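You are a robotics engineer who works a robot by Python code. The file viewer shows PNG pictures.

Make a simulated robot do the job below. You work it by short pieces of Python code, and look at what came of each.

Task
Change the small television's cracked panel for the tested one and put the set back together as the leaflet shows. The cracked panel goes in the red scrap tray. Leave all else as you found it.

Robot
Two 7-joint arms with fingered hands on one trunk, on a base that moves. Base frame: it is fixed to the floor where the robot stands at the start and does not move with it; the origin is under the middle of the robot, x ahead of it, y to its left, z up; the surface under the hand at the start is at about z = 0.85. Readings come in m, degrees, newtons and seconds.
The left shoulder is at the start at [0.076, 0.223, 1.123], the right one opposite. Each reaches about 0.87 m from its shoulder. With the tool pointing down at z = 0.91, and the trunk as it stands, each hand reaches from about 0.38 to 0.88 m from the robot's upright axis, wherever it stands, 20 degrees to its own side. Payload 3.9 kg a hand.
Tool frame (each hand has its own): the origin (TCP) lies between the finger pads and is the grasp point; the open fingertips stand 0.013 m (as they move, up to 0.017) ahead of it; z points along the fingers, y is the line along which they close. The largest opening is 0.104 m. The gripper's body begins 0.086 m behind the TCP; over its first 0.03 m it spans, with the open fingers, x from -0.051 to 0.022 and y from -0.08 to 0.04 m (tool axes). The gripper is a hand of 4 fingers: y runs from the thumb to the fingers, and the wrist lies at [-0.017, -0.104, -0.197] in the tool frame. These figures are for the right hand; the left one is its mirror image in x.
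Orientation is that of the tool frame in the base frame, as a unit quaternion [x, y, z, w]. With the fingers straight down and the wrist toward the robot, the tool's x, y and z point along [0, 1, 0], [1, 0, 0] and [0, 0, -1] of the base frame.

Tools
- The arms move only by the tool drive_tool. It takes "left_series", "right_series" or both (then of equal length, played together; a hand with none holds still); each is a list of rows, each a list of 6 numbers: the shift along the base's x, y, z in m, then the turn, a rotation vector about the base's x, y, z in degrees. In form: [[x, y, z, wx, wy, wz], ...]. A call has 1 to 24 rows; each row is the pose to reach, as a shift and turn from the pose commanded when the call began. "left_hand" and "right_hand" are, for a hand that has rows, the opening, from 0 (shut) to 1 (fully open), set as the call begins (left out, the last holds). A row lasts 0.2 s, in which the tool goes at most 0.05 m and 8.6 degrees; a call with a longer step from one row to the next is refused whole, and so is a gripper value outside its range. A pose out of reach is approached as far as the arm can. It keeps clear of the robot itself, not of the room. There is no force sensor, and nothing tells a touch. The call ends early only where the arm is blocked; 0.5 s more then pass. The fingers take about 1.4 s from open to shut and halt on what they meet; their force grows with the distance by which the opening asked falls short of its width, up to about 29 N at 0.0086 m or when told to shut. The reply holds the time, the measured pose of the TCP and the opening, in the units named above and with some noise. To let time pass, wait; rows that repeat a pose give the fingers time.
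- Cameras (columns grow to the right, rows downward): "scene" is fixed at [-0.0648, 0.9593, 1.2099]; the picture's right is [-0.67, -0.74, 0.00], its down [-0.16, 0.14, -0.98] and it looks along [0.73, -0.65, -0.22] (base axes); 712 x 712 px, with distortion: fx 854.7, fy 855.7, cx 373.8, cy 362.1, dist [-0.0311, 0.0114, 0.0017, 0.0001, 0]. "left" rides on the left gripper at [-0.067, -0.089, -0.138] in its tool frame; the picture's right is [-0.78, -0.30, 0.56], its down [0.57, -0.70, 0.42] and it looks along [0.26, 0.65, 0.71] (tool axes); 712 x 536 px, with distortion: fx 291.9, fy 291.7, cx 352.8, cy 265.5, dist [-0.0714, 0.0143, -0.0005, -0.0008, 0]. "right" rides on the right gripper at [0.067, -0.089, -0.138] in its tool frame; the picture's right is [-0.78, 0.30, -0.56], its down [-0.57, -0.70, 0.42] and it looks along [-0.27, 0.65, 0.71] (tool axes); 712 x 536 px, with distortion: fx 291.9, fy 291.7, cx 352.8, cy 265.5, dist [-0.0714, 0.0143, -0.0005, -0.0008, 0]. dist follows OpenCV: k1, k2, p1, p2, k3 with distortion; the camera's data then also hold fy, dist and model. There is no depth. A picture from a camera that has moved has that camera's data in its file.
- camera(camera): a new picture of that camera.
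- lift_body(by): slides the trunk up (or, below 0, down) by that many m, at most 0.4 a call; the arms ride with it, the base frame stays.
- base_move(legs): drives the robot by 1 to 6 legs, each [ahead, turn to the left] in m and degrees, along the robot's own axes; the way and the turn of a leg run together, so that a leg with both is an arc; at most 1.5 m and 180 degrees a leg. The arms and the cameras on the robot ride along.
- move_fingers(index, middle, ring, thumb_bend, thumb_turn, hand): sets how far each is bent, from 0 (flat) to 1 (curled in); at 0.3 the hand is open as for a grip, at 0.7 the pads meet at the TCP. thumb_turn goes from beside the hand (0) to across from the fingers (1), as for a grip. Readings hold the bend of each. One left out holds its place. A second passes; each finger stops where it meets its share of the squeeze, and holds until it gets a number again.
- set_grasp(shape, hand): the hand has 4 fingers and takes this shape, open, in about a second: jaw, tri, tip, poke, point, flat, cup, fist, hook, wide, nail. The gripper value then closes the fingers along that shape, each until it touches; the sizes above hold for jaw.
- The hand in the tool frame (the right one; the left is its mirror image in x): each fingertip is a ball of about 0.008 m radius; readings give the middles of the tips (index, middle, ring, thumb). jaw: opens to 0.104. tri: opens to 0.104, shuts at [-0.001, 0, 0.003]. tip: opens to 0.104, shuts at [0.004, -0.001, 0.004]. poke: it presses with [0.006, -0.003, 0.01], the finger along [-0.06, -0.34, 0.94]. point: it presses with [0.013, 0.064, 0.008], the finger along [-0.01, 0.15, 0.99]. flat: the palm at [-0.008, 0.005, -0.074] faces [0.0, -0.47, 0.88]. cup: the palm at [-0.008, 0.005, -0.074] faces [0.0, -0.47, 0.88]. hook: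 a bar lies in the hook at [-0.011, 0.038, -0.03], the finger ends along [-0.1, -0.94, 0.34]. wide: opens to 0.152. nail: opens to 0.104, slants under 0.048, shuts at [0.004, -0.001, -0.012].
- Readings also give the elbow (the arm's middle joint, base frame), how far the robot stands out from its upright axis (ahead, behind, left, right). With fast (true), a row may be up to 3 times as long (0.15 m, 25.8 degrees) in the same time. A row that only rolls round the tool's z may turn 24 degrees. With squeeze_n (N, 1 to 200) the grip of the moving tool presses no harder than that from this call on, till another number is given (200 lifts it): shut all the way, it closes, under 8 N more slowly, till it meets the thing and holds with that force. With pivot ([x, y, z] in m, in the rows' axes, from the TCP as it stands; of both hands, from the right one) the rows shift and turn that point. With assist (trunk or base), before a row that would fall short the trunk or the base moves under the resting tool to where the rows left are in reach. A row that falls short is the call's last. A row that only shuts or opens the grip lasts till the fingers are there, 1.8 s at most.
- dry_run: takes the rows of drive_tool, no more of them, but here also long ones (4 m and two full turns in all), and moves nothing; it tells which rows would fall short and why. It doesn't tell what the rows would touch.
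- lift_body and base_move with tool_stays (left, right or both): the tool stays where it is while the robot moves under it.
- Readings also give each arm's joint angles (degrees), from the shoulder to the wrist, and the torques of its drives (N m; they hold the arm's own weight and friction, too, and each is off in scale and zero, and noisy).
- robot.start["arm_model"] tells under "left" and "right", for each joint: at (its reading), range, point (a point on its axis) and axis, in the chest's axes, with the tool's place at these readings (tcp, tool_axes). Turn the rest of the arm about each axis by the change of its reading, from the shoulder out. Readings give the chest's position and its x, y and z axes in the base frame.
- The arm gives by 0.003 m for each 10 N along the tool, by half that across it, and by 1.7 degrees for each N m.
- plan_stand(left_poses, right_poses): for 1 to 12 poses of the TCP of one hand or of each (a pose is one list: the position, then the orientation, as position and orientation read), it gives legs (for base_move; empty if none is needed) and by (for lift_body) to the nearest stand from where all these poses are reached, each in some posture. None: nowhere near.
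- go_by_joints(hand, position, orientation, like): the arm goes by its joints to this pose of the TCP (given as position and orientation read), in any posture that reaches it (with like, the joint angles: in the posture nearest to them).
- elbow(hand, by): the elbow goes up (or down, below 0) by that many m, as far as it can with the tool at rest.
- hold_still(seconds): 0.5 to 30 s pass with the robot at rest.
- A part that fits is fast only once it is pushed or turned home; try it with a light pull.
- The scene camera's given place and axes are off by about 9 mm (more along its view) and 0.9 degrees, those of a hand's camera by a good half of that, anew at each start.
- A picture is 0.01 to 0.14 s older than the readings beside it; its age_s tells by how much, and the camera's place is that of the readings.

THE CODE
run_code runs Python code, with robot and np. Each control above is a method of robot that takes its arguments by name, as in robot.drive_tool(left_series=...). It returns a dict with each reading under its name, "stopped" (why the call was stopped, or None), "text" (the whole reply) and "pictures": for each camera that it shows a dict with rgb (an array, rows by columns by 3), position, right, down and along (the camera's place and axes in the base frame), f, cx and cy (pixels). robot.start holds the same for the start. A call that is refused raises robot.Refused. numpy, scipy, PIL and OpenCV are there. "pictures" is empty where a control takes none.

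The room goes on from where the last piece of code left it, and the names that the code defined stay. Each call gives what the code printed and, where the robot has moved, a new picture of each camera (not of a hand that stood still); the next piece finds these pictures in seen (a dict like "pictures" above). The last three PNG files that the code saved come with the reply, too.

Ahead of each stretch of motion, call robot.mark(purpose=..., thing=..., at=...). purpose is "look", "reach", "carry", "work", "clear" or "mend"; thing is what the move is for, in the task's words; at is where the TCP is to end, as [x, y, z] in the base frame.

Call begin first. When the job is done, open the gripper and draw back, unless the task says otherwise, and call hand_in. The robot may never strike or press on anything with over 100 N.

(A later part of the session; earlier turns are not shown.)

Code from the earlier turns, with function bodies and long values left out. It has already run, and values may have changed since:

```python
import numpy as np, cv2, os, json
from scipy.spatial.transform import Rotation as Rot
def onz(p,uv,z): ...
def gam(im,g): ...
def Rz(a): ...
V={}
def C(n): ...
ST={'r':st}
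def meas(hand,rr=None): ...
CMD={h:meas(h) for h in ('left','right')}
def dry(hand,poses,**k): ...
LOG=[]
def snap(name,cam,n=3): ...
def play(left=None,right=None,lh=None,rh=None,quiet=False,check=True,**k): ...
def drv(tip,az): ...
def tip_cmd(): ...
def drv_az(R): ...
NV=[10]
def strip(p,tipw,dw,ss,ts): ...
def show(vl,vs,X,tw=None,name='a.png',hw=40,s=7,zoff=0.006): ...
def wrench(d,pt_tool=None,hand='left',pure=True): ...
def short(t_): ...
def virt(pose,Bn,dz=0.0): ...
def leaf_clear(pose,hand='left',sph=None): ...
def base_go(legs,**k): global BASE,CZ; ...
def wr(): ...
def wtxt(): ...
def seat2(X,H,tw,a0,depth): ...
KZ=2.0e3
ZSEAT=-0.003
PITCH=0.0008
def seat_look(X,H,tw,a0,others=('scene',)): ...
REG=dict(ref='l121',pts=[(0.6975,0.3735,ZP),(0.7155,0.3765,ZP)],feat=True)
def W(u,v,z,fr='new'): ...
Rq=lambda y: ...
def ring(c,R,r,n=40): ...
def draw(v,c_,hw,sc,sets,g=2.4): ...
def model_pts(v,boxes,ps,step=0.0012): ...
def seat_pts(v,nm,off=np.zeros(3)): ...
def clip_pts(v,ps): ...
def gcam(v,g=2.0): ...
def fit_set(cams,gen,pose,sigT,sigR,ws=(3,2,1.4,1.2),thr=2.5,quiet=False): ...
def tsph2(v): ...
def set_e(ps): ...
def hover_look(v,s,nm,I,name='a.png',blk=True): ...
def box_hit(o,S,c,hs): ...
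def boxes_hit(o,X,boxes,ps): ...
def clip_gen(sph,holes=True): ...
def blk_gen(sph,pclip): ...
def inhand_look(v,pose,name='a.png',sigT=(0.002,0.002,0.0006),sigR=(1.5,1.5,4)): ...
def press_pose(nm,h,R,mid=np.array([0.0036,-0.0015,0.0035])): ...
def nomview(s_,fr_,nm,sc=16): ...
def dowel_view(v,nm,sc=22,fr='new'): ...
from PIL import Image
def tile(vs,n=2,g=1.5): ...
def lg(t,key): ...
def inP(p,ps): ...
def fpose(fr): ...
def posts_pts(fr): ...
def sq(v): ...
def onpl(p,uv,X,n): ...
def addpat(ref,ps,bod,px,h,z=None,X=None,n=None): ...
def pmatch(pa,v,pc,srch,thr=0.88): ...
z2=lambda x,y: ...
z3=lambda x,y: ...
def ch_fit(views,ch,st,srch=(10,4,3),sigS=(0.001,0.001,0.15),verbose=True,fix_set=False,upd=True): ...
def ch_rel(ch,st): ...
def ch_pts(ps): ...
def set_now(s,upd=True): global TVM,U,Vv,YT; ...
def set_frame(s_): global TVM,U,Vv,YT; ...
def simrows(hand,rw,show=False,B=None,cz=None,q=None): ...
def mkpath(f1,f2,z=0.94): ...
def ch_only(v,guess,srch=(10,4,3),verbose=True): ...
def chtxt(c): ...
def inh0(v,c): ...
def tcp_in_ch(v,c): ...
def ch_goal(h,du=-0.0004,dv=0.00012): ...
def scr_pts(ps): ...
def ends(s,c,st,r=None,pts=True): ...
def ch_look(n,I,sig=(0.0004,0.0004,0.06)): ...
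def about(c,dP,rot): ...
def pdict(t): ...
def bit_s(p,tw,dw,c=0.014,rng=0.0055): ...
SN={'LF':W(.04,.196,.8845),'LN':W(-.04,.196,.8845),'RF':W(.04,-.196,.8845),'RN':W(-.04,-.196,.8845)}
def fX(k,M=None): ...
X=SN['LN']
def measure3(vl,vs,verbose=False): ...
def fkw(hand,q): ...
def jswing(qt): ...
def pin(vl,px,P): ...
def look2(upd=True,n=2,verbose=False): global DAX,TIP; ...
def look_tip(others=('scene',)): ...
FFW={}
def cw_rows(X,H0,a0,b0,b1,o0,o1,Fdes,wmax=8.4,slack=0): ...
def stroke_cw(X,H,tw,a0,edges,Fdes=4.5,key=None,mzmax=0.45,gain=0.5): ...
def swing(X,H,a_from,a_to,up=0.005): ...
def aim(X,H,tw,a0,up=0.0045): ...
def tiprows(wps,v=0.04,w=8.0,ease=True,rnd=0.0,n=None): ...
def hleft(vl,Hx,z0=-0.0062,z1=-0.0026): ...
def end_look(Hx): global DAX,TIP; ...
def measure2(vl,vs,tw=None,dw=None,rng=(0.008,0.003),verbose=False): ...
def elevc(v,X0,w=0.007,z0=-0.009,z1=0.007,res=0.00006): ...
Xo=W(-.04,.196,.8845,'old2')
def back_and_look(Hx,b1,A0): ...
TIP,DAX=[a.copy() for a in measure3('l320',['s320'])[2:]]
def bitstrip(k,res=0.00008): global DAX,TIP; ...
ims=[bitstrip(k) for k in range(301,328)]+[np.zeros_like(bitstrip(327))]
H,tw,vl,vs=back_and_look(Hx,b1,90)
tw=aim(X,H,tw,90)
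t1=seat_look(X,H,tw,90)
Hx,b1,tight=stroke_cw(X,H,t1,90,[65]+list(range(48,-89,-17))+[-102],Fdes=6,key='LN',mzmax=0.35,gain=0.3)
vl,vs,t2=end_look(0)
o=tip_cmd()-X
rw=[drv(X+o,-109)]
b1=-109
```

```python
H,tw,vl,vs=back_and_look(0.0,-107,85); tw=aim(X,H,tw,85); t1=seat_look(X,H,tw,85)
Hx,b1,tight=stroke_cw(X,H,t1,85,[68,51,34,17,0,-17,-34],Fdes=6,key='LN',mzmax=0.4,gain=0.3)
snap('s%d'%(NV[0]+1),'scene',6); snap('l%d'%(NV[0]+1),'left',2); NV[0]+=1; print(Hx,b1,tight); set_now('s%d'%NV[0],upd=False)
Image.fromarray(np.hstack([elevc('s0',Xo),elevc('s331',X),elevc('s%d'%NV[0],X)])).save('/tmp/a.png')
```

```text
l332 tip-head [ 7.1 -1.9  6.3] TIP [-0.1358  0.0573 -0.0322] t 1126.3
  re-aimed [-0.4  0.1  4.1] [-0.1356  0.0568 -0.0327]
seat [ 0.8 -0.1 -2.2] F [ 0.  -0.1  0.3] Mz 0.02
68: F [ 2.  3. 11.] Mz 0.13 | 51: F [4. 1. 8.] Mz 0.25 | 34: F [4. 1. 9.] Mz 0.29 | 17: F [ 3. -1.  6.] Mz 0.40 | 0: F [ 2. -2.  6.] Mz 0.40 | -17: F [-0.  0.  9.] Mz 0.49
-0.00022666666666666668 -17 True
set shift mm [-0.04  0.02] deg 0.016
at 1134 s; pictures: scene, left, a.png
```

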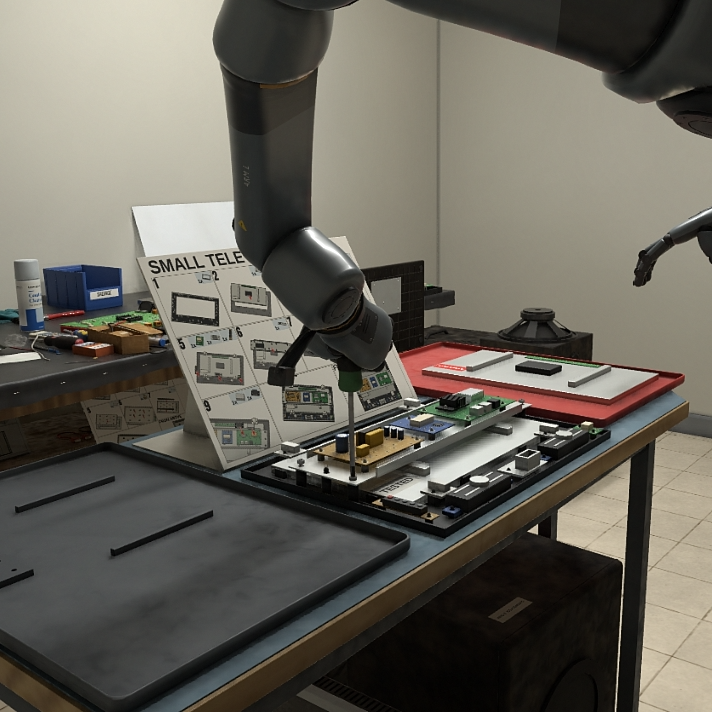

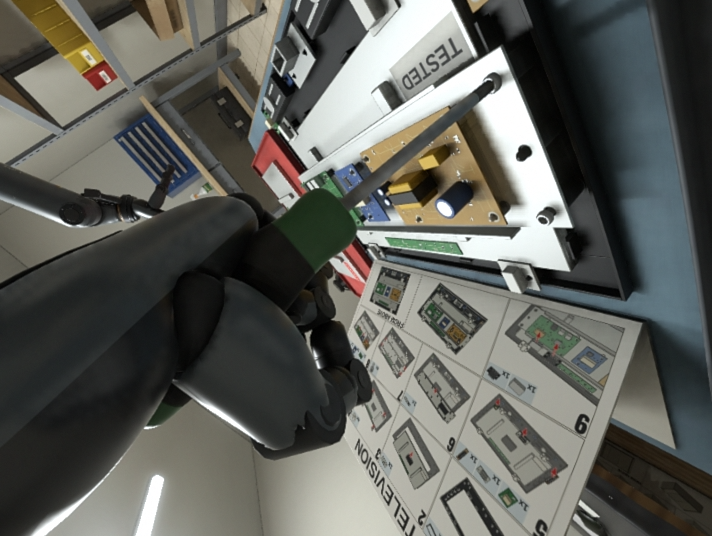

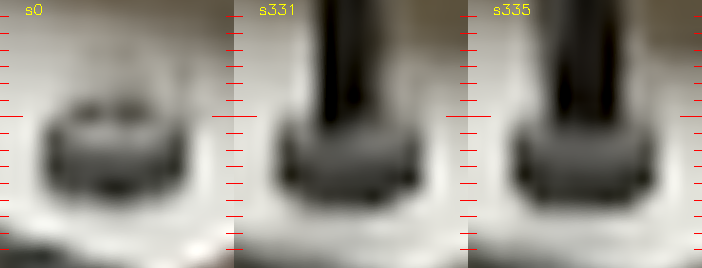

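```python
def stroke_cw(X,H,tw,a0,edges,Fdes=5,key=None,mzmax=0.38,gain=0.4,soft=True):
    """one clockwise stroke with the bit seated; the load is read at each edge and trims the path"""
    Fw,_=wr(); t0=tip_cmd(); e=(tw-X)*[1,1,0]; inn=np.linalg.norm(e)<0.0013
    oz=t0[2]-(tw[2]-max(Fw[2],0)/KZ); o=(t0-X)*[1,1,0]+(Fw*[1,1,0]/2400 if inn else -e)+[0,0,oz]; oz0=oz
    zz=lambda h:[0,0,max(h,0)+ZSEAT-Fdes/KZ]; b0=a0; pre=[]
    if not inn: pre=[drv(np.r_[(X+o)[:2],tw[2]+oz-0.0002],a0)]
    if soft: pre+=[drv(X+o+zz(H),a0-d) for d in(0.5,3,7,12)]; b0=a0-12
    ff=FFW.setdefault(key,{}); log=[]; tight=False
    for b1 in edges:
        big=abs(b1-b0)>=35
        if ff and min(abs(k-b1) for k in ff)<(40 if big else 0): o1=ff[min(ff,key=lambda k:abs(k-b1))].copy(); o1[2]=0.5*o1[2]+0.5*o[2]
        else: o1=o*[0.4,0.4,1] if big else o
        play(pre+cw_rows(X,H,a0,b0,b1,o,o1,Fdes),quiet=True,check=False); pre=[]
        Fw,Mz=wr(); log.append('%d: F %s Mz %.2f'%(b1,np.round(Fw,0),Mz))
        o=o1+np.clip(gain*np.r_[Fw[:2]/1200,(Fw[2]-Fdes)/KZ],-0.0015,0.0015)
        if big: ff[b1]=o
        b0=b1
        if Mz>mzmax or Mz<-0.6: tight=True; break
    print(' | '.join(log)); ST['o']=o
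    return H+PITCH*(b0-a0+7)/360,b0,tight
def seat_look(X,H,tw,a0,others=('scene',)):
    seat2(X,H,tw,a0,0.0037)
    for i in range(3):
        vl,vs,t1=look_tip(others); e=(t1-X)*[1,1,0]; print('seat %s %s'%(np.round((t1-X-[0,0,H])*1e3,1),wtxt()))
        if np.linalg.norm(e)<0.0020: return t1
        if i==2 or np.linalg.norm(e)>0.012: raise RuntimeError('missed the head')
        t0=tip_cmd(); Fw,_=wr(); oz=t0[2]-(t1[2]-max(Fw[2],0)/KZ); zt=X[2]+H+oz; P=t0-e*0.9
        play([drv(np.r_[t0[:2],zt+0.0025],a0),drv(np.r_[P[:2],zt+0.0025],a0),drv(np.r_[P[:2],zt-0.0005],a0),drv(np.r_[P[:2],zt-0.0033],a0)],quiet=True,check=False)
XL=X; X=SN['LF']; H=0.00325; A0,A1=107,-80; t0=tip_cmd()
robot.mark(purpose='reach',thing='far-left screw (with the screwdriver)',at=[float(x) for x in drv(X,A0)[0]])
rw=[drv(t0+[0,0,0.0015],b1+2.5)]; sv=CMD['left']; CMD['left']=rw[0]
rw+=tiprows([(t0+[0,0,0.012],b1+5,0.005,3),(XL+(X-XL)*0.2+[0,0,0.020],b1+30,0.012,8),(X+[0,0,0.017],A0-12,0.012,8),(X+[0,0,H+0.007],A0,0.004,5)],rnd=0.6); CMD['left']=sv
print(len(rw),simrows('left',rw),round(min(leaf_clear(r_) for r_ in rw),3))
play(rw); REG.pop('ref',None)
print(dry('left',[drv(X,a) for a in np.linspace(A0,A1-8,10)]+[drv(X+[0,0,0.008],a) for a in np.linspace(A1,A0+5,10)])[:200])
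vl,vs,tw,dw=look2(n=3,verbose=True); print(np.round((tw-X)*1e3,1),np.round(dw,3),TIP)
show(vl,vs,X+[0,0,H],tw)
Image.fromarray(np.hstack([elevc('s0',Xo),elevc(vs[0],XL)])).save('/tmp/b.png')
```

```text
21 (np.float64(0.0), 7, 37, [84, 45, -105, 99, 48, -108, 43]) 0.125
left p [0.6822 0.4567 1.0288] err mm [-0.2 -1.4  0.6] deg [ 0.54 -0.33  1.74] w 0.0121 q [91.6, 43.2, -113.0, 98.3, 56.0, -104.6, 47.1] tq [17.05, 4.42, 7.0, -2.2, -1.2, -0.75, 0.03]
t 1138.8 stopped None chest [0.1171, 0.1726, 1.2671]
every row is in reach
left fingertips at the last pose, as now bent (base frame): [[0.691, 0.406, 1.034], [0.693, 0.41, 1.053], [0.698, 0.41, 1.073], [0.675, 0.427, 1.032]]
l336 Q [1.6 1.2] [0.35, 1.0, 0.35] res [ 0.   0.1 -0.5 -0.1  0.5 -0.2  0.3] sd [0.28 0.28 0.23]
[9.4 4.1 9.2] [ 0.057  0.042 -0.997] [-0.13294592  0.06341103 -0.03071242]
at 1139 s; pictures: scene, left, a.png, b.png
```

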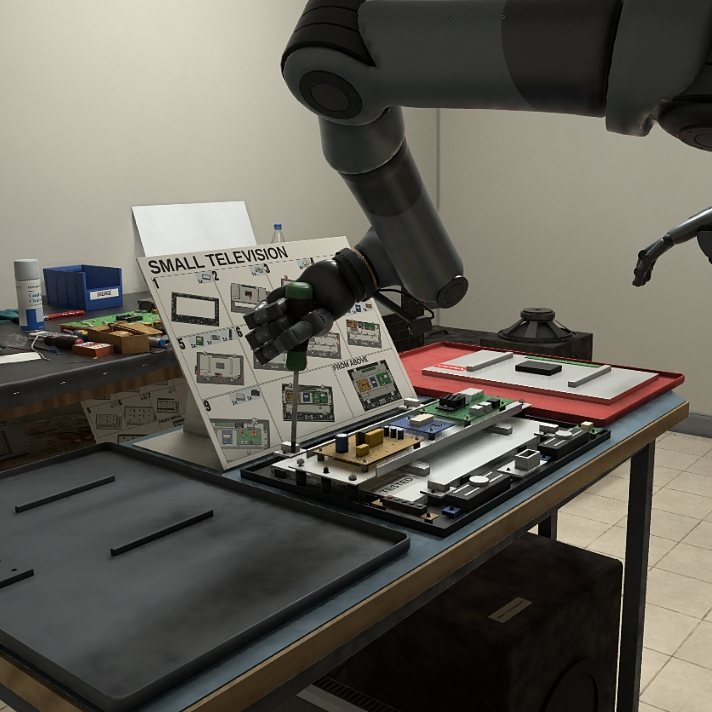

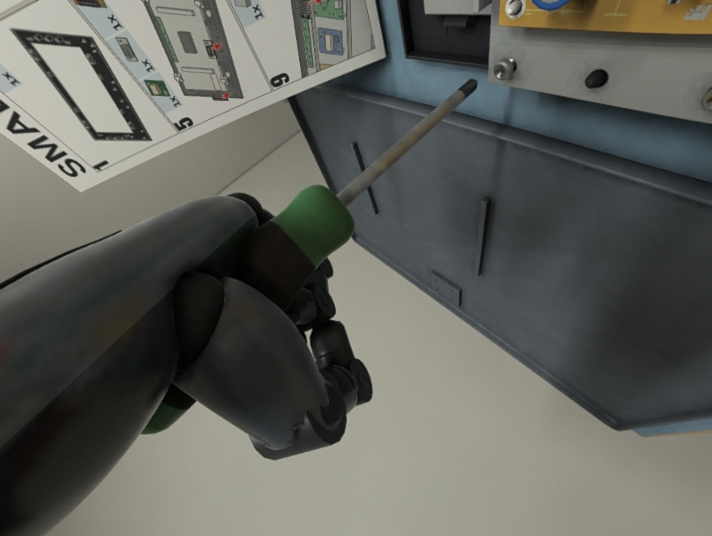

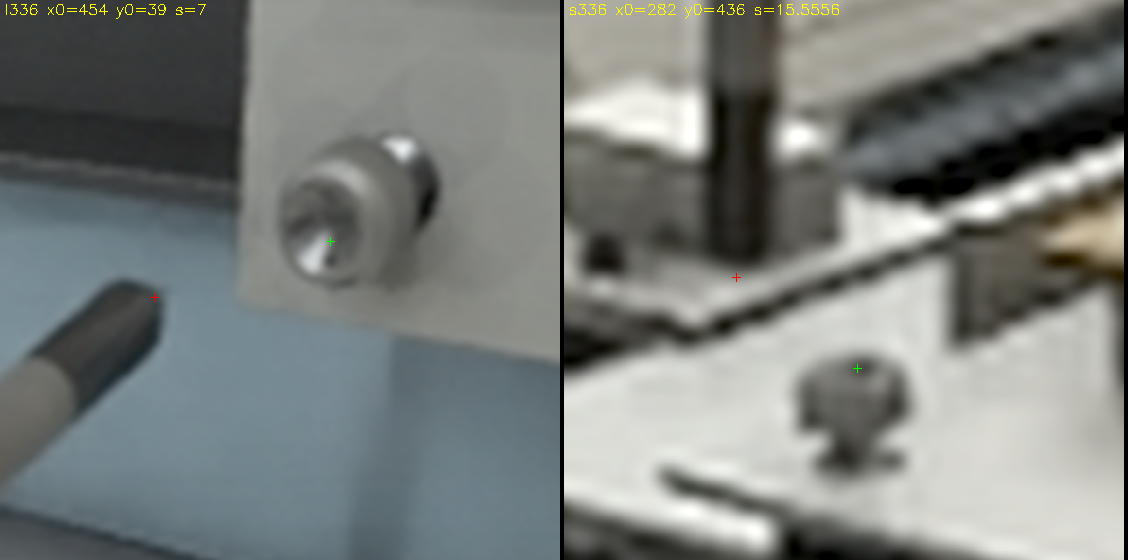

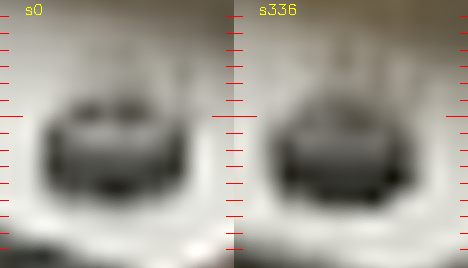

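```python
print(pin(vl,(499.6,71.4),X+[0,0,H]))
tw,dw,th,dh=measure3(vl,vs,True); TIP,DAX=th.copy(),dh.copy(); print(np.round((tw-X)*1e3,1))
REG['ref']=vl; REG['pts']=[tuple(onz(C(vl),p_,z_)) for p_,z_ in [((597,78),0.883),((409,57),0.858),((490,80),0.8805),((500,22),0.8925)]]
robot.mark(purpose='work',thing='far-left screw',at=[float(x) for x in drv(X,A0)[0]])
STR=[]
def one_stroke(edges,first=False,Fdes=5,key=None,a0=None):
    global H,Hx,tw,vl,vs,b1,tight,t1,t2
    a0=A0 if a0 is None else a0
    if not first: H,tw,vl,vs=back_and_look(Hx,b1,a0)
    tw=aim(X,H,tw,a0); t1=seat_look(X,H,tw,a0)
    Hx,b1,tight=stroke_cw(X,H,t1,a0,edges,Fdes=Fdes,key=key)
    if not tight and b1<-50:
        vl,vs,t2=end_look(Hx); STR.append((vl,vs[0],Hx,(t2-X)[2]))
    return tight
def strips(L_,ref=None):
    r1=([elevc('s0',ref)] if ref is not None else [])+[elevc(s_[1],X) for s_ in L_]; r2=([r1[0]*0] if ref is not None else [])+[elevc(s_[0],X) for s_ in L_]
    Image.fromarray(np.vstack([np.hstack(r1),np.hstack(r2)])).save('/tmp/a.png'); print([(s_[0],round(s_[2]*1e3,2),round(s_[3]*1e3+3,2)) for s_ in L_])
one_stroke([20,A1],first=True,key='LF'); one_stroke([20,A1],key='LF')
strips(STR,W(.04,.196,.8845,'old2'))
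```

```text
[ 0.8  -0.58  0.  ]
l336 Q [1.6 1.2] [0.35, 1.0, 0.35] res [ 0.2 -0.  -0.9 -0.3  0.7 -0.   0.6] sd [0.28 0.28 0.23]
[8.7 4.6 9.4]
  re-aimed [0.8 0.9 7.6] [-0.1323  0.0632 -0.0308]
seat [-0.1  0.2 -1.8] F [-0.4  1.3  3.6] Mz 0.00
20: F [1. 2. 5.] Mz -0.00 | -80: F [ 1. -1.  3.] Mz -0.04
   end tip [ 0.4 -0.2 -3. ]
   l340 tip-head [-4.4 -3.8  4.8] TIP [-0.1367  0.0564 -0.0344] t 1153.1
  re-aimed [ 1.  -1.1  7.8] [-0.1367  0.0561 -0.0346]
seat [ 0.2  0.3 -2.7] F [-0.4  0.8  4.5] Mz 0.01
20: F [1. 1. 5.] Mz -0.02 | -80: F [-0. -2.  7.] Mz 0.03
   end tip [ 0.5  0.1 -3. ]
[('l339', 2.85, np.float64(2.82)), ('l343', 2.45, np.float64(2.45))]
at 1161 s; pictures: scene, left, a.png
```

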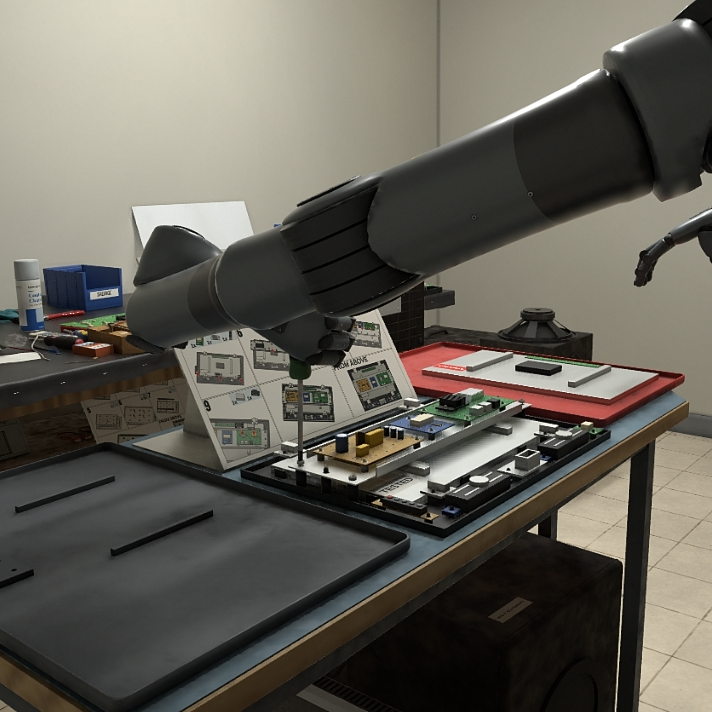

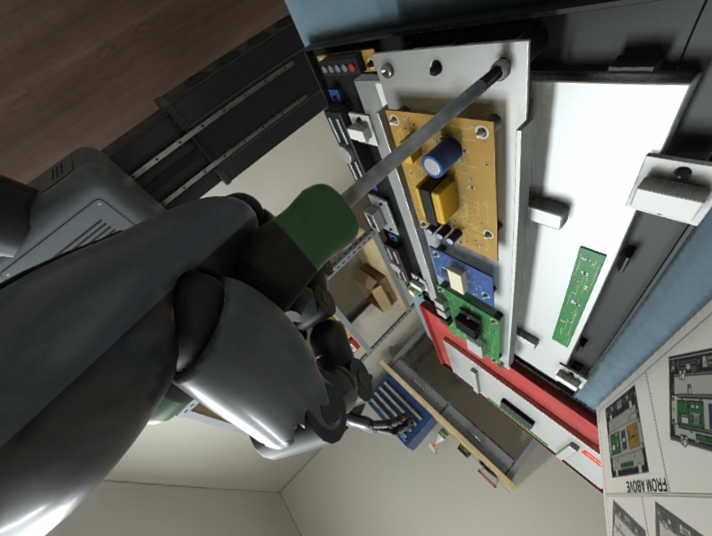

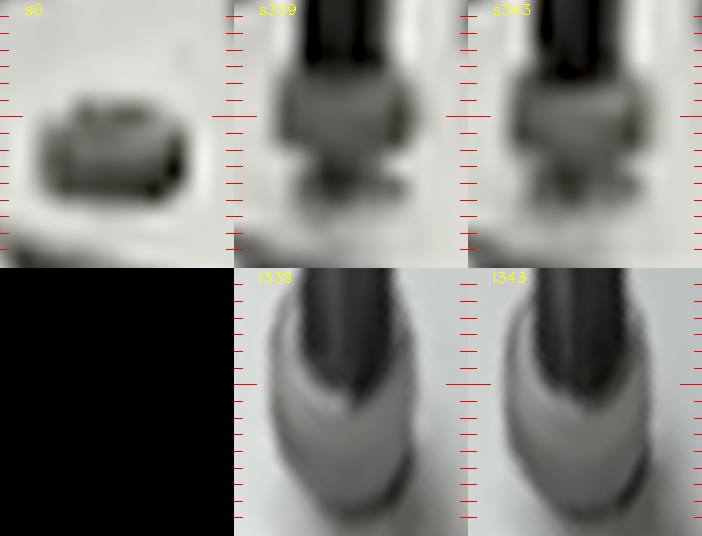

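```python
print(ST['r']['left_joint angles'],ST['r']['left_elbow'])
for i in range(3):
    if one_stroke([20,A1],key='LF'): break
    print('   ',np.round(ST['r']['left_joint angles']))
strips(STR,W(.04,.196,.8845,'old2')); set_now(vs[0],upd=False)
```

```text
[53.0, 42.4, -52.3, 44.1, -49.8, 101.8, -32.6] [0.4193, 0.5454, 1.1636]
   l344 tip-head [ 0.5 -4.1  5.8] TIP [-0.1415  0.0496 -0.0383] t 1167.9
  re-aimed [3.9 4.9 7. ] [-0.1392  0.053  -0.0352]
  re-aimed [0.8 0.2 6.4] [-0.1394  0.0533 -0.0349]
seat [-0.1  0.1 -1.9] F [0.3 1.2 1.1] Mz -0.01
20: F [2. 1. 8.] Mz -0.05 | -80: F [-0. -1.  4.] Mz 0.00
   end tip [ 0.4  0.1 -2.7]
    [ 54.  42. -54.  43. -48. 102. -32.]
   l349 tip-head [1.6 1.3 4.4] TIP [-0.1409  0.0497 -0.0372] t 1183.9
seat [-0.1  0.4 -2.9] F [-0.4  0.8  1.4] Mz 0.01
20: F [1. 0. 4.] Mz -0.04 | -80: F [-0. -2.  9.] Mz 0.00
   end tip [ 0.1 -0.4 -3.1]
    [  92.   40. -129.   47. -162.  -95.  137.]
   l352 tip-head [ 2.4 -1.   6.7] TIP [-0.1411  0.0487 -0.0372] t 1197.7
seat [ 0.2  0.6 -2.9] F [-0.3  0.9  3.7] Mz 0.03
20: F [ 2. -0.  7.] Mz -0.04 | -80: F [ 1. -2.  9.] Mz 0.10
   end tip [ 0.3  0.  -3. ]
    [  91.   39. -129.   45. -161.  -96.  138.]
[('l339', 2.85, np.float64(2.82)), ('l343', 2.45, np.float64(2.45)), ('l348', 2.05, np.float64(2.33)), ('l351', 1.65, np.float64(1.58)), ('l354', 1.25, np.float64(1.25))]
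set shift mm [0.12 0.08] deg -0.030
at 1206 s; pictures: scene, left, a.png
```

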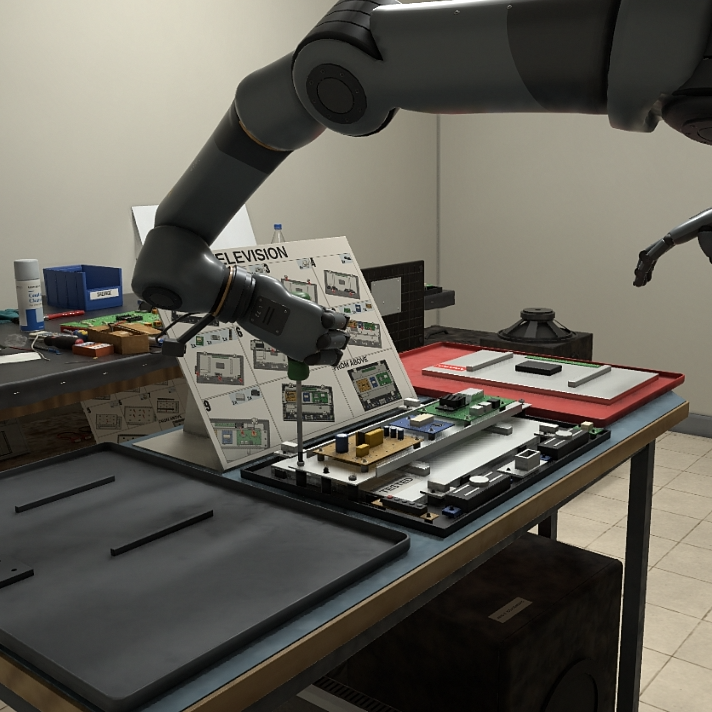

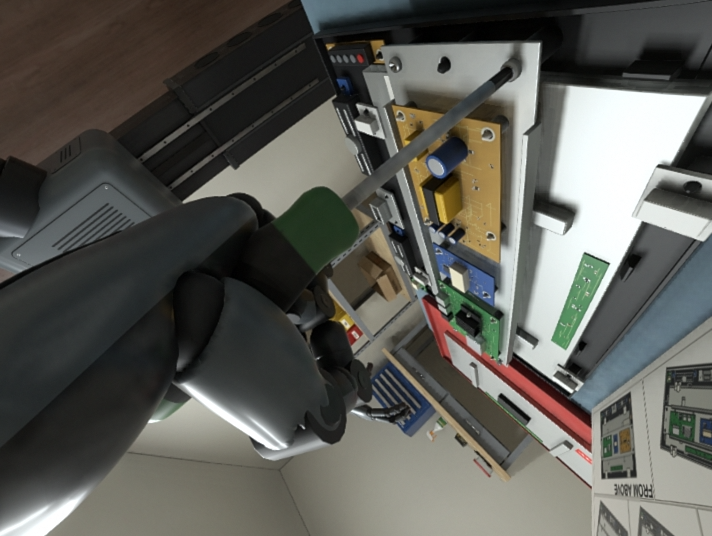

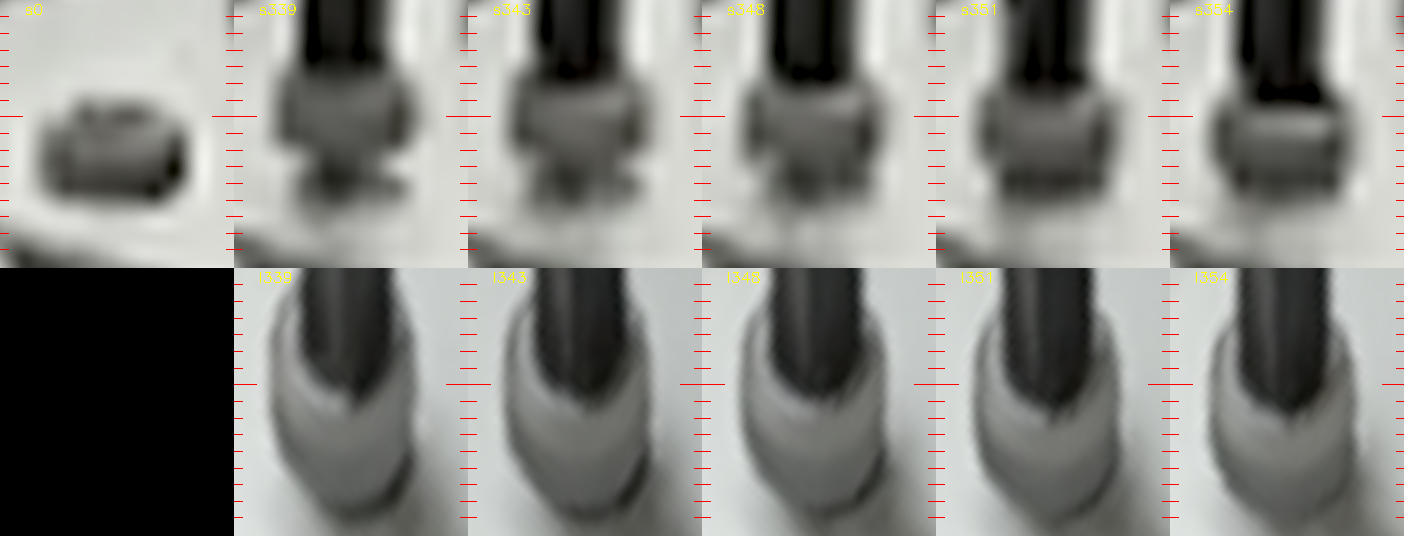

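```python
for i in range(3):
    if one_stroke([20,A1] if Hx>0.0007 else [60,15,-35,A1],key='LF'): break
strips(STR[-5:],W(.04,.196,.8845,'old2')); set_now(vs[0],upd=False); print(tight,b1,Hx)
```

```text
l355 tip-head [-1.6 -5.5  5.4] TIP [-0.1433  0.0435 -0.0405] t 1212.1
  re-aimed [2.2 1.1 6.3] [-0.143   0.0442 -0.0397]
seat [-0.1  0.4 -3.1] F [0.2 0.7 1.3] Mz 0.01
20: F [1. 0. 6.] Mz -0.06 | -80: F [-0. -2.  8.] Mz 0.04
   end tip [ 0.2 -0.1 -2.9]
   l359 tip-head [ 3.5 -1.5  6.2] TIP [-0.1434  0.0409 -0.0414] t 1226.9
seat [-0.2  0.2 -2.9] F [0.2 0.6 3.3] Mz 0.04
20: F [ 2. -0.  5.] Mz -0.04 | -80: F [-0. -2.  8.] Mz 0.08
   end tip [ 0.5  0.  -3.1]
   l362 tip-head [0.4 0.4 7.1] TIP [-0.1454  0.0353 -0.0435] t 1240.1
seat [-0.   0.5 -3.2] F [-0.1  1.5  5.2] Mz -0.01
60: F [0. 2. 6.] Mz 0.05 | 15: F [ 2. -1.  5.] Mz -0.09 | -35: F [ 2. -2.  8.] Mz 0.10 | -80: F [ 1. -1.  8.] Mz 0.03
   end tip [ 0.2 -0.  -3. ]
[('l351', 1.65, np.float64(1.58)), ('l354', 1.25, np.float64(1.25)), ('l358', 0.85, np.float64(0.95)), ('l361', 0.45, np.float64(0.33)), ('l364', 0.05, np.float64(0.06))]
set shift mm [0.09 0.09] deg -0.027
False -80 4.999999999999872e-05
at 1249 s; pictures: scene, left, a.png
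```

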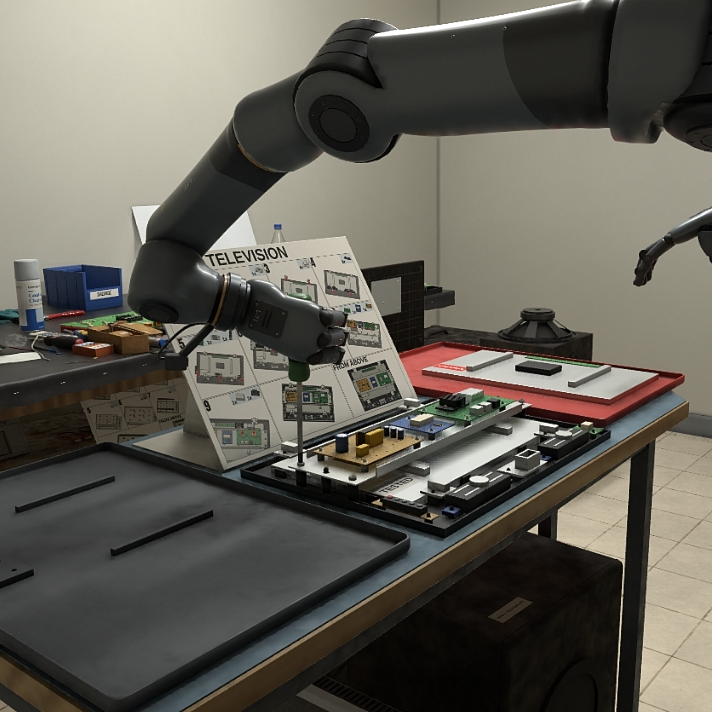

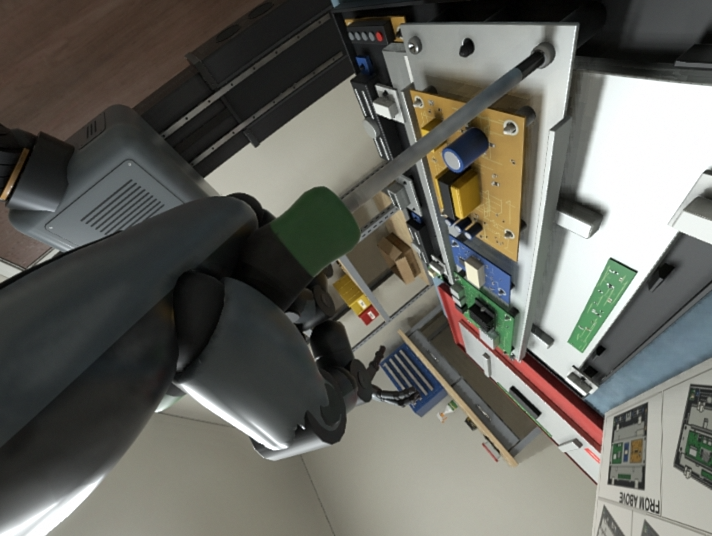

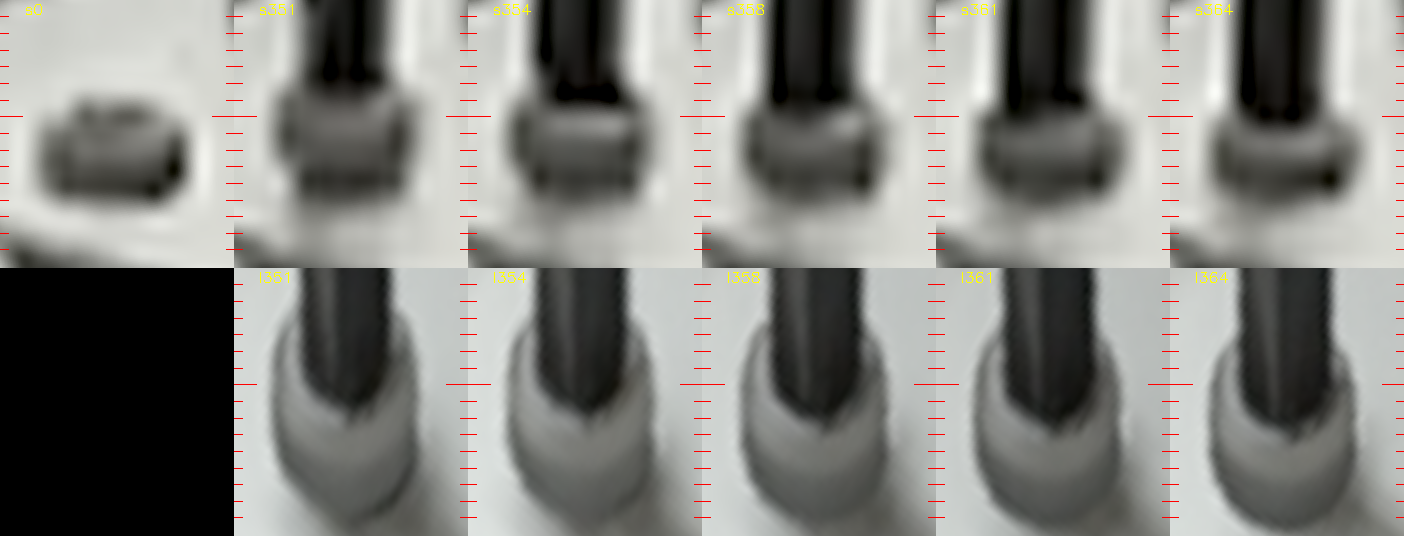

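```python
print(round(min(leaf_clear(drv(X,a)) for a in range(A1,A0,10)),3))
one_stroke([70,40,10,-20,-50,A1],key='LF',Fdes=6); print(tight,b1,Hx)
snap('s%d'%(NV[0]+1),'scene',5); snap('l%d'%(NV[0]+1),'left',2); NV[0]+=1; set_now('s%d'%NV[0],upd=False)
Image.fromarray(np.hstack([elevc('s0',W(.04,.196,.8845,'old2')),elevc('s364',X),elevc('s%d'%NV[0],X)])).save('/tmp/a.png')
```

```text
0.067
   l365 tip-head [-1.6 -3.2  5.1] TIP [-0.1478  0.0288 -0.046 ] t 1255.5
seat [-0.1  0.2 -3. ] F [-0.4  1.   3.7] Mz 0.09
70: F [0. 2. 6.] Mz 0.09 | 40: F [1. 1. 4.] Mz 0.05 | 10: F [3. 0. 5.] Mz -0.03 | -20: F [ 2. -0.  5.] Mz 0.09 | -50: F [ 1. -1.  6.] Mz 0.17 | -80: F [ 0. -2.  6.] Mz 0.30
   end tip [ 0.   0.  -2.6]
False -80 -0.00035000000000000135
set shift mm [0.1  0.09] deg -0.023
at 1265 s; pictures: scene, a.png
```

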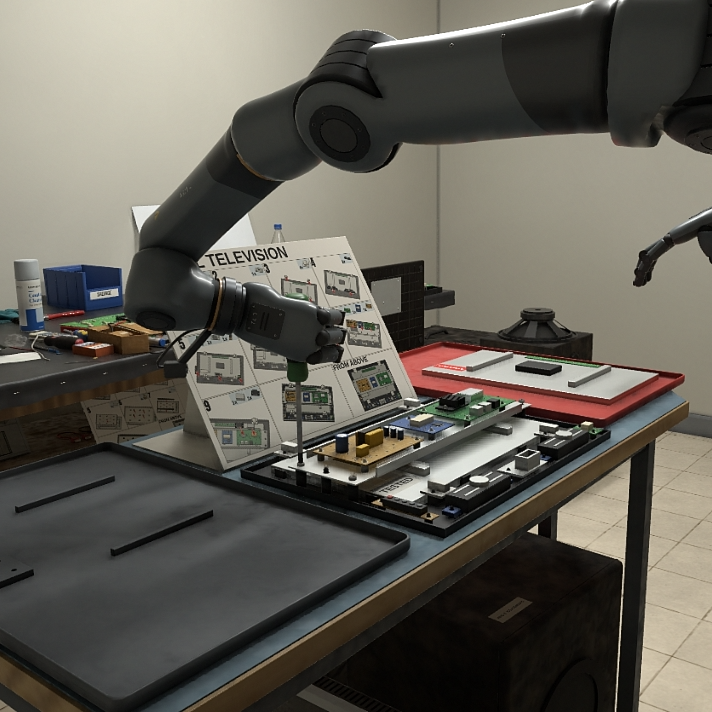

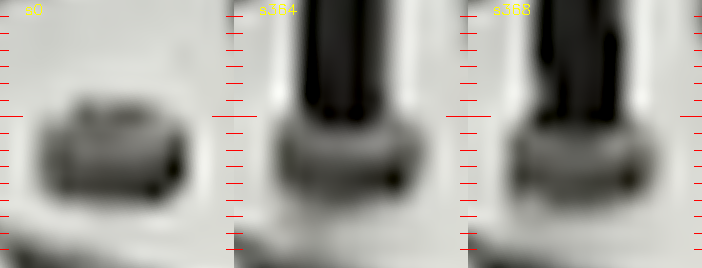

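```python
o=tip_cmd()-X; rw=[drv(X+o,a) for a in (-87,-94,-100)]; tx=dry('left',rw); print(tx[:160],[round(leaf_clear(r_),3) for r_ in rw])
if 'every row' not in tx: rw=rw[:short(tx)-2] if short(tx)>2 else []
if rw: play(rw,quiet=True); b1=round(drv_az(CMD['left'][1])); print(b1,wtxt(),np.round(np.degrees(Rot.from_matrix(meas('left')[1]@CMD['left'][1].T).as_rotvec()),2))
vl,vs,t2=end_look(0)
Image.fromarray(np.hstack([bitstrip(k) for k in (358,361,364,365,366,367,NV[0])])).save('/tmp/a.png')
```

```text
left hand would fall short: row 2, 3 (row 2: joint 5, 6 at its end (1 is at the shoulder); short by 0.006 m and 5.0 degrees; no clear posture reaches the last p [np.float64(0.049), np.float64(0.038), np.float64(0.03)]
   end tip [ 0.  0. -3.]
at 1265 s; pictures: scene, a.png
```

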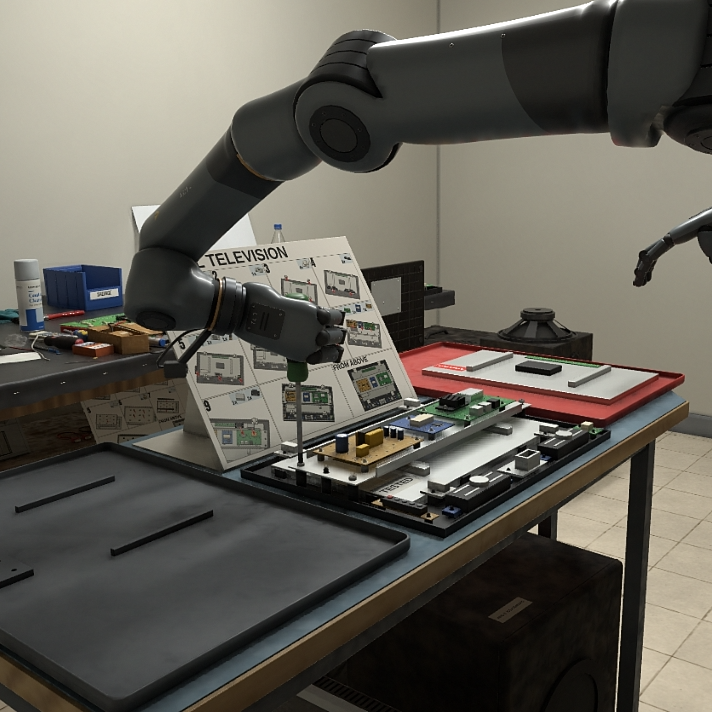

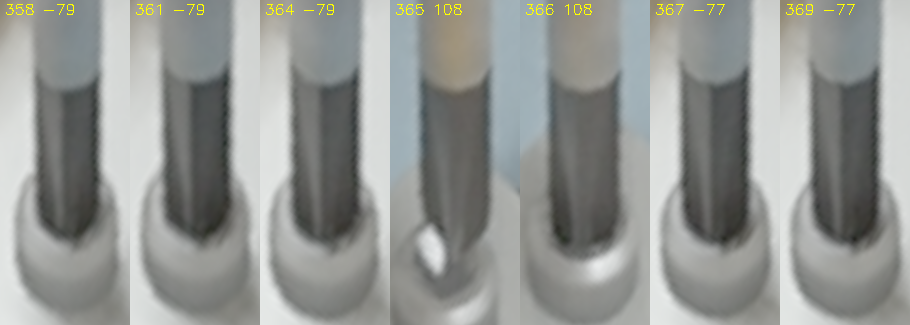

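```python
Hx=0.0; b1=-78
H,tw,vl,vs=back_and_look(Hx,b1,A0); im=np.hstack([elevc('s0',W(.04,.196,.8845,'old2')),elevc(vs[0],X)])
tw=aim(X,H,tw,A0); t1=seat_look(X,H,tw,A0)
Hx,b1,tight=stroke_cw(X,H,t1,A0,[78,54,30,6,-18,-42],Fdes=6,key='LF',mzmax=0.42); print(tight,b1)
snap('s%d'%(NV[0]+1),'scene',5); snap('l%d'%(NV[0]+1),'left',2); NV[0]+=1; set_now('s%d'%NV[0],upd=False)
Image.fromarray(np.hstack([im,elevc('s%d'%NV[0],X)])).save('/tmp/a.png')
```

```text
l370 tip-head [ 1.4 -3.8  6.5] TIP [-0.1479  0.025  -0.0483] t 1270.6
  re-aimed [ 1.4 -0.5  3.7] [-0.1487  0.0254 -0.0478]
seat [-0.   0.3 -3.2] F [0.4 1.  3. ] Mz -0.13
78: F [-0.  1.  4.] Mz 0.48
True 78
set shift mm [0.09 0.08] deg -0.027
at 1274 s; pictures: scene, left, a.png
```

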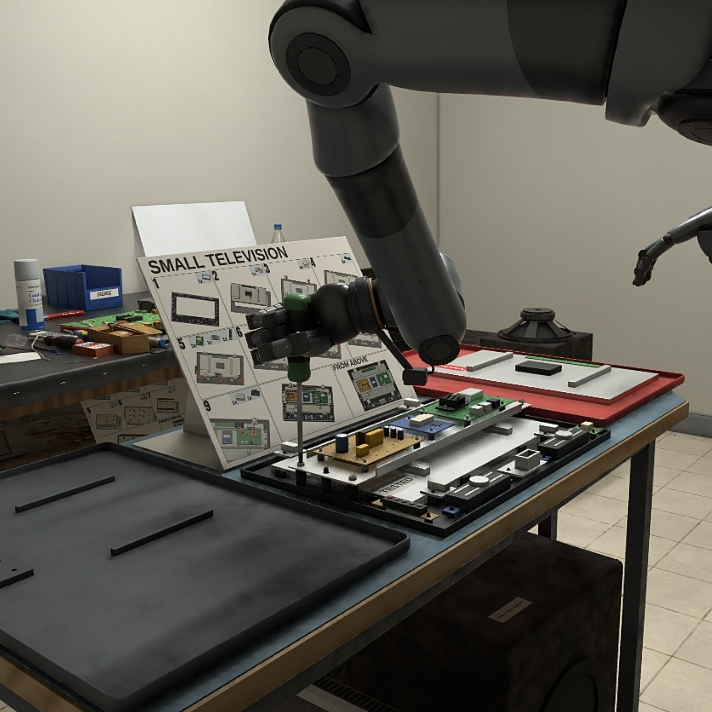

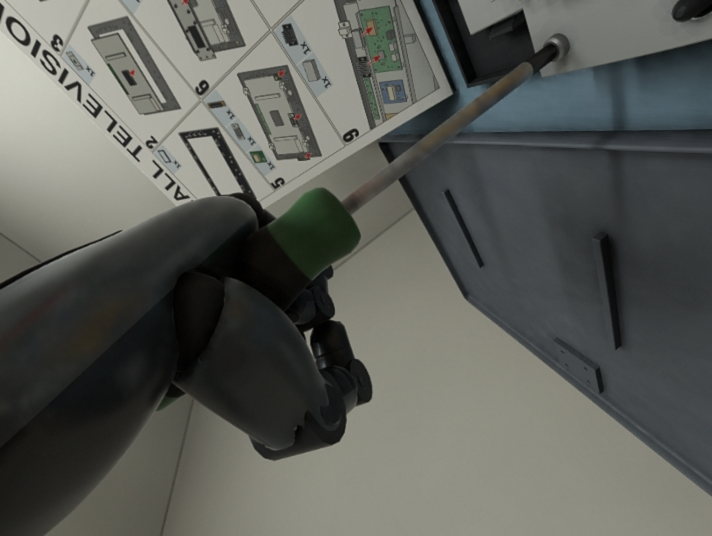

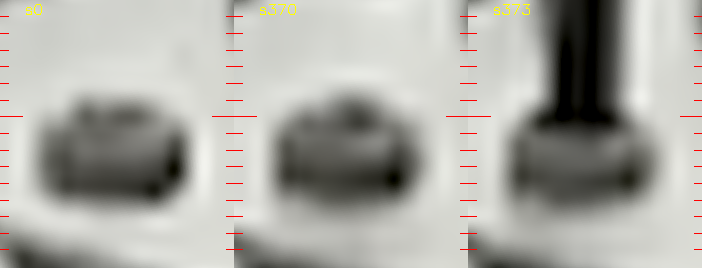

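```python
o=tip_cmd()-X; play([drv(X+o,72),drv(X+o,66)],quiet=True,check=False); print(wtxt()); b1=66
snap('s374','scene',4); NV[0]=374; set_now('s374',upd=False)
B_=ST['r']['robot x, y, heading']
for h_ in (-36,-40,-43,-47):
    Bn=[B_[0],B_[1],h_]; out=[]
    for nm,a0_,a1_ in (('RN',140,-137),('RN',120,-67),('RF',117,-70),('RF',105,-82)):
        Xs=SN[nm]; path=[virt(drv(Xs+[0,0,0.04],a),Bn) for a in (66+h_-2,80)]+[virt(drv(Xs,a),Bn) for a in np.linspace(a0_,a1_,11)]+[virt(drv(Xs+[0,0,0.008],a),Bn) for a in np.linspace(a1_,a0_,10)]
        tx=dry('left',path); out.append((nm,a0_,a1_,'ok' if 'every row' in tx else tx[27:45]))
    print(h_,out)
for nm,a0_,a1_ in (('RN',140,-137),('RF',117,-70),('RF',105,-82)): print(nm,[(a,round(leaf_clear(drv(SN[nm],a)),3)) for a in (a0_,a1_)],round(min(leaf_clear(drv(SN[nm],a)) for a in range(a1_,a0_,6)),3))
```

```text
F [0.1 0.9 3.6] Mz 0.56
set shift mm [0.08 0.09] deg -0.026
-36 [('RN', 140, -137, ' row 3, 4, 13, 14,'), ('RN', 120, -67, 'ok'), ('RF', 117, -70, 'ok'), ('RF', 105, -82, 'ok')]
-40 [('RN', 140, -137, ' row 3, 4, 23 (row'), ('RN', 120, -67, 'ok'), ('RF', 117, -70, 'ok'), ('RF', 105, -82, 'ok')]
-43 [('RN', 140, -137, ' row 3, 4, 23 (row'), ('RN', 120, -67, 'ok'), ('RF', 117, -70, 'ok'), ('RF', 105, -82, 'ok')]
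-47 [('RN', 140, -137, ' row 3, 23 (row 3:'), ('RN', 120, -67, 'ok'), ('RF', 117, -70, 'ok'), ('RF', 105, -82, 'ok')]
RN [(140, np.float64(0.217)), (-137, np.float64(0.096))] 0.096
RF [(117, np.float64(0.131)), (-70, np.float64(0.06))] 0.06
RF [(105, np.float64(0.125)), (-82, np.float64(0.045))] 0.045
at 1275 s; pictures: scene, left
```

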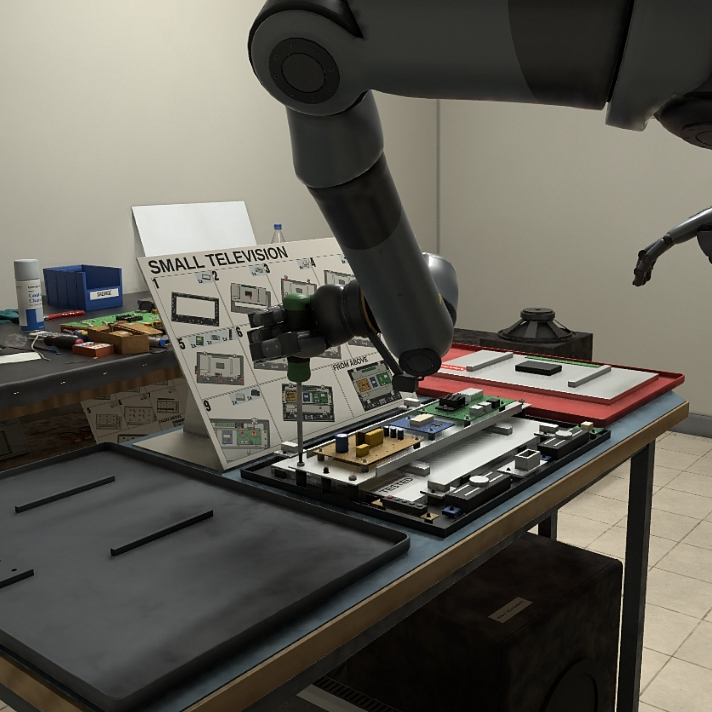

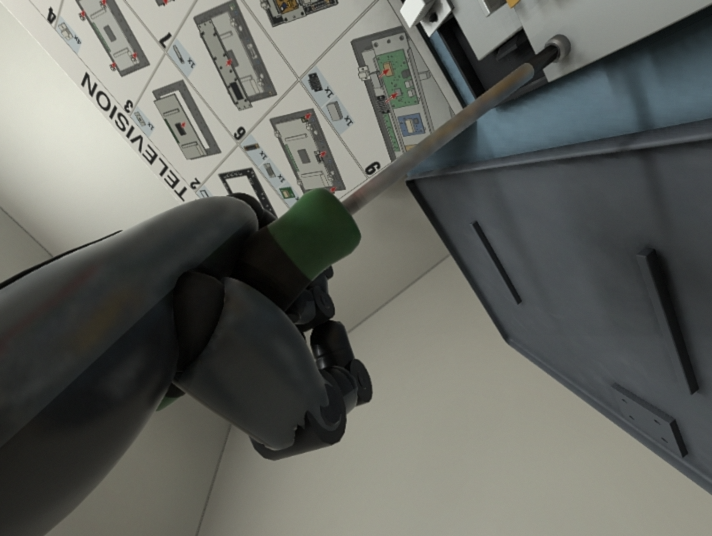

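```python
t0=tip_cmd(); XL=X; X=SN['RN']
robot.mark(purpose='reach',thing='near-right screw (with the screwdriver)',at=[float(x) for x in drv(X,120)[0]])
rw=[drv(t0+[0,0,0.0015],b1+3)]; sv=CMD['left']; CMD['left']=rw[0]
rw+=tiprows([(t0+[0,0,0.012],b1+6,0.005,3),(t0+[-0.01,-0.005,0.068],b1+34,0.018,7)],rnd=0.5); CMD['left']=sv
print(len(rw),simrows('left',rw),round(min(leaf_clear(r_) for r_ in rw),3))
play(rw); snap('s375','scene',4); NV[0]=375
B_=ST['r']['robot x, y, heading']
print([round(leaf_clear((Rz(d)@(CMD['left'][0]-[B_[0],B_[1],0])+[B_[0],B_[1],0],Rz(d)@CMD['left'][1])),3) for d in range(0,-50,-10)])
base_go([[0,-43-B_[2]]]); REG.pop('ref',None)
vl,vs,tw,dw=look2(n=3,verbose=True); print(np.round((tw-X)*1e3,1),np.round(dw,3),TIP,drv_az(CMD['left'][1]))
for a0_,a1_ in ((137,-140),(133,-144),(128,-149),(115,-72)):
    path=[drv(X+[0,0,0.03],a) for a in (90,a0_)]+[drv(X,a) for a in np.linspace(a0_,a1_,11)]+[drv(X+[0,0,0.008],a) for a in np.linspace(a1_,a0_,10)]
    print(a0_,a1_,dry('left',path)[:130].replace('\n',' '),round(leaf_clear(drv(X,a1_)),3))
Image.fromarray(np.hstack([elevc('s0',W(.04,.196,.8845,'old2')),elevc(vs[0],SN['LF']),elevc('s0',Xo),elevc(vs[0],SN['LN'])])).save('/tmp/a.png')
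```

```text
9 (np.float64(0.0), 4, 9, [99, 46, -119, 108, 48, -110, 53]) 0.111
left p [0.6779 0.4579 1.0896] err mm [-0.5  0.7  0.6] deg [-0.17 -0.69  1.29] w 0.0128 q [93.8, 46.9, -113.7, 106.7, 44.5, -113.4, 51.0] tq [16.68, 4.23, 6.84, -1.92, -1.1, -0.94, 0.1]
t 1277.2 stopped None chest [0.1166, 0.1726, 1.2716]
[np.float64(0.163), np.float64(0.148), np.float64(0.151), np.float64(0.171), np.float64(0.207)]
base [  0.119    0.1746 -43.1   ] stopped None t 1279.8
left moved [ 3.670e+01 -4.804e+02 -1.000e-01] 43.63
right moved [-494.9 -198.6   -0.7] 45.04
l376 Q [1.7 1.1] [0.5, 1.0, 0.41] res [-0.1  0.  -0.7 -1.6  0.5 -0.2  0.8] sd [0.4  0.24 0.24]
[-14.1 -71.5  63.2] [ 0.003 -0.01  -1.   ] [-0.14802166  0.02453382 -0.04892908] 56.33563679368816
137 -140 left hand would fall short: row 2, 3, 14, 23 (row 2: joint 3, 6 at its end (1 is at the shoulder); short by 0.009 m and 8.0 degree 0.097
133 -144 left hand would fall short: row 2, 3, 13, 14 (row 2: joint 3, 6 at its end (1 is at the shoulder); short by 0.004 m and 3.0 degree 0.099
128 -149 left hand would fall short: row 13, 14, 15 (row 13: joint 5, 6 at its end (1 is at the shoulder); short by 0.013 m and 12.0 degree 0.105
115 -72 every row is in reach left fingertips at the last pose, as now bent (base frame): [[0.677, 0.006, 1.035], [0.676, 0.006, 1.054], [ 0.129
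at 1280 s; pictures: scene, right, left, a.png
```

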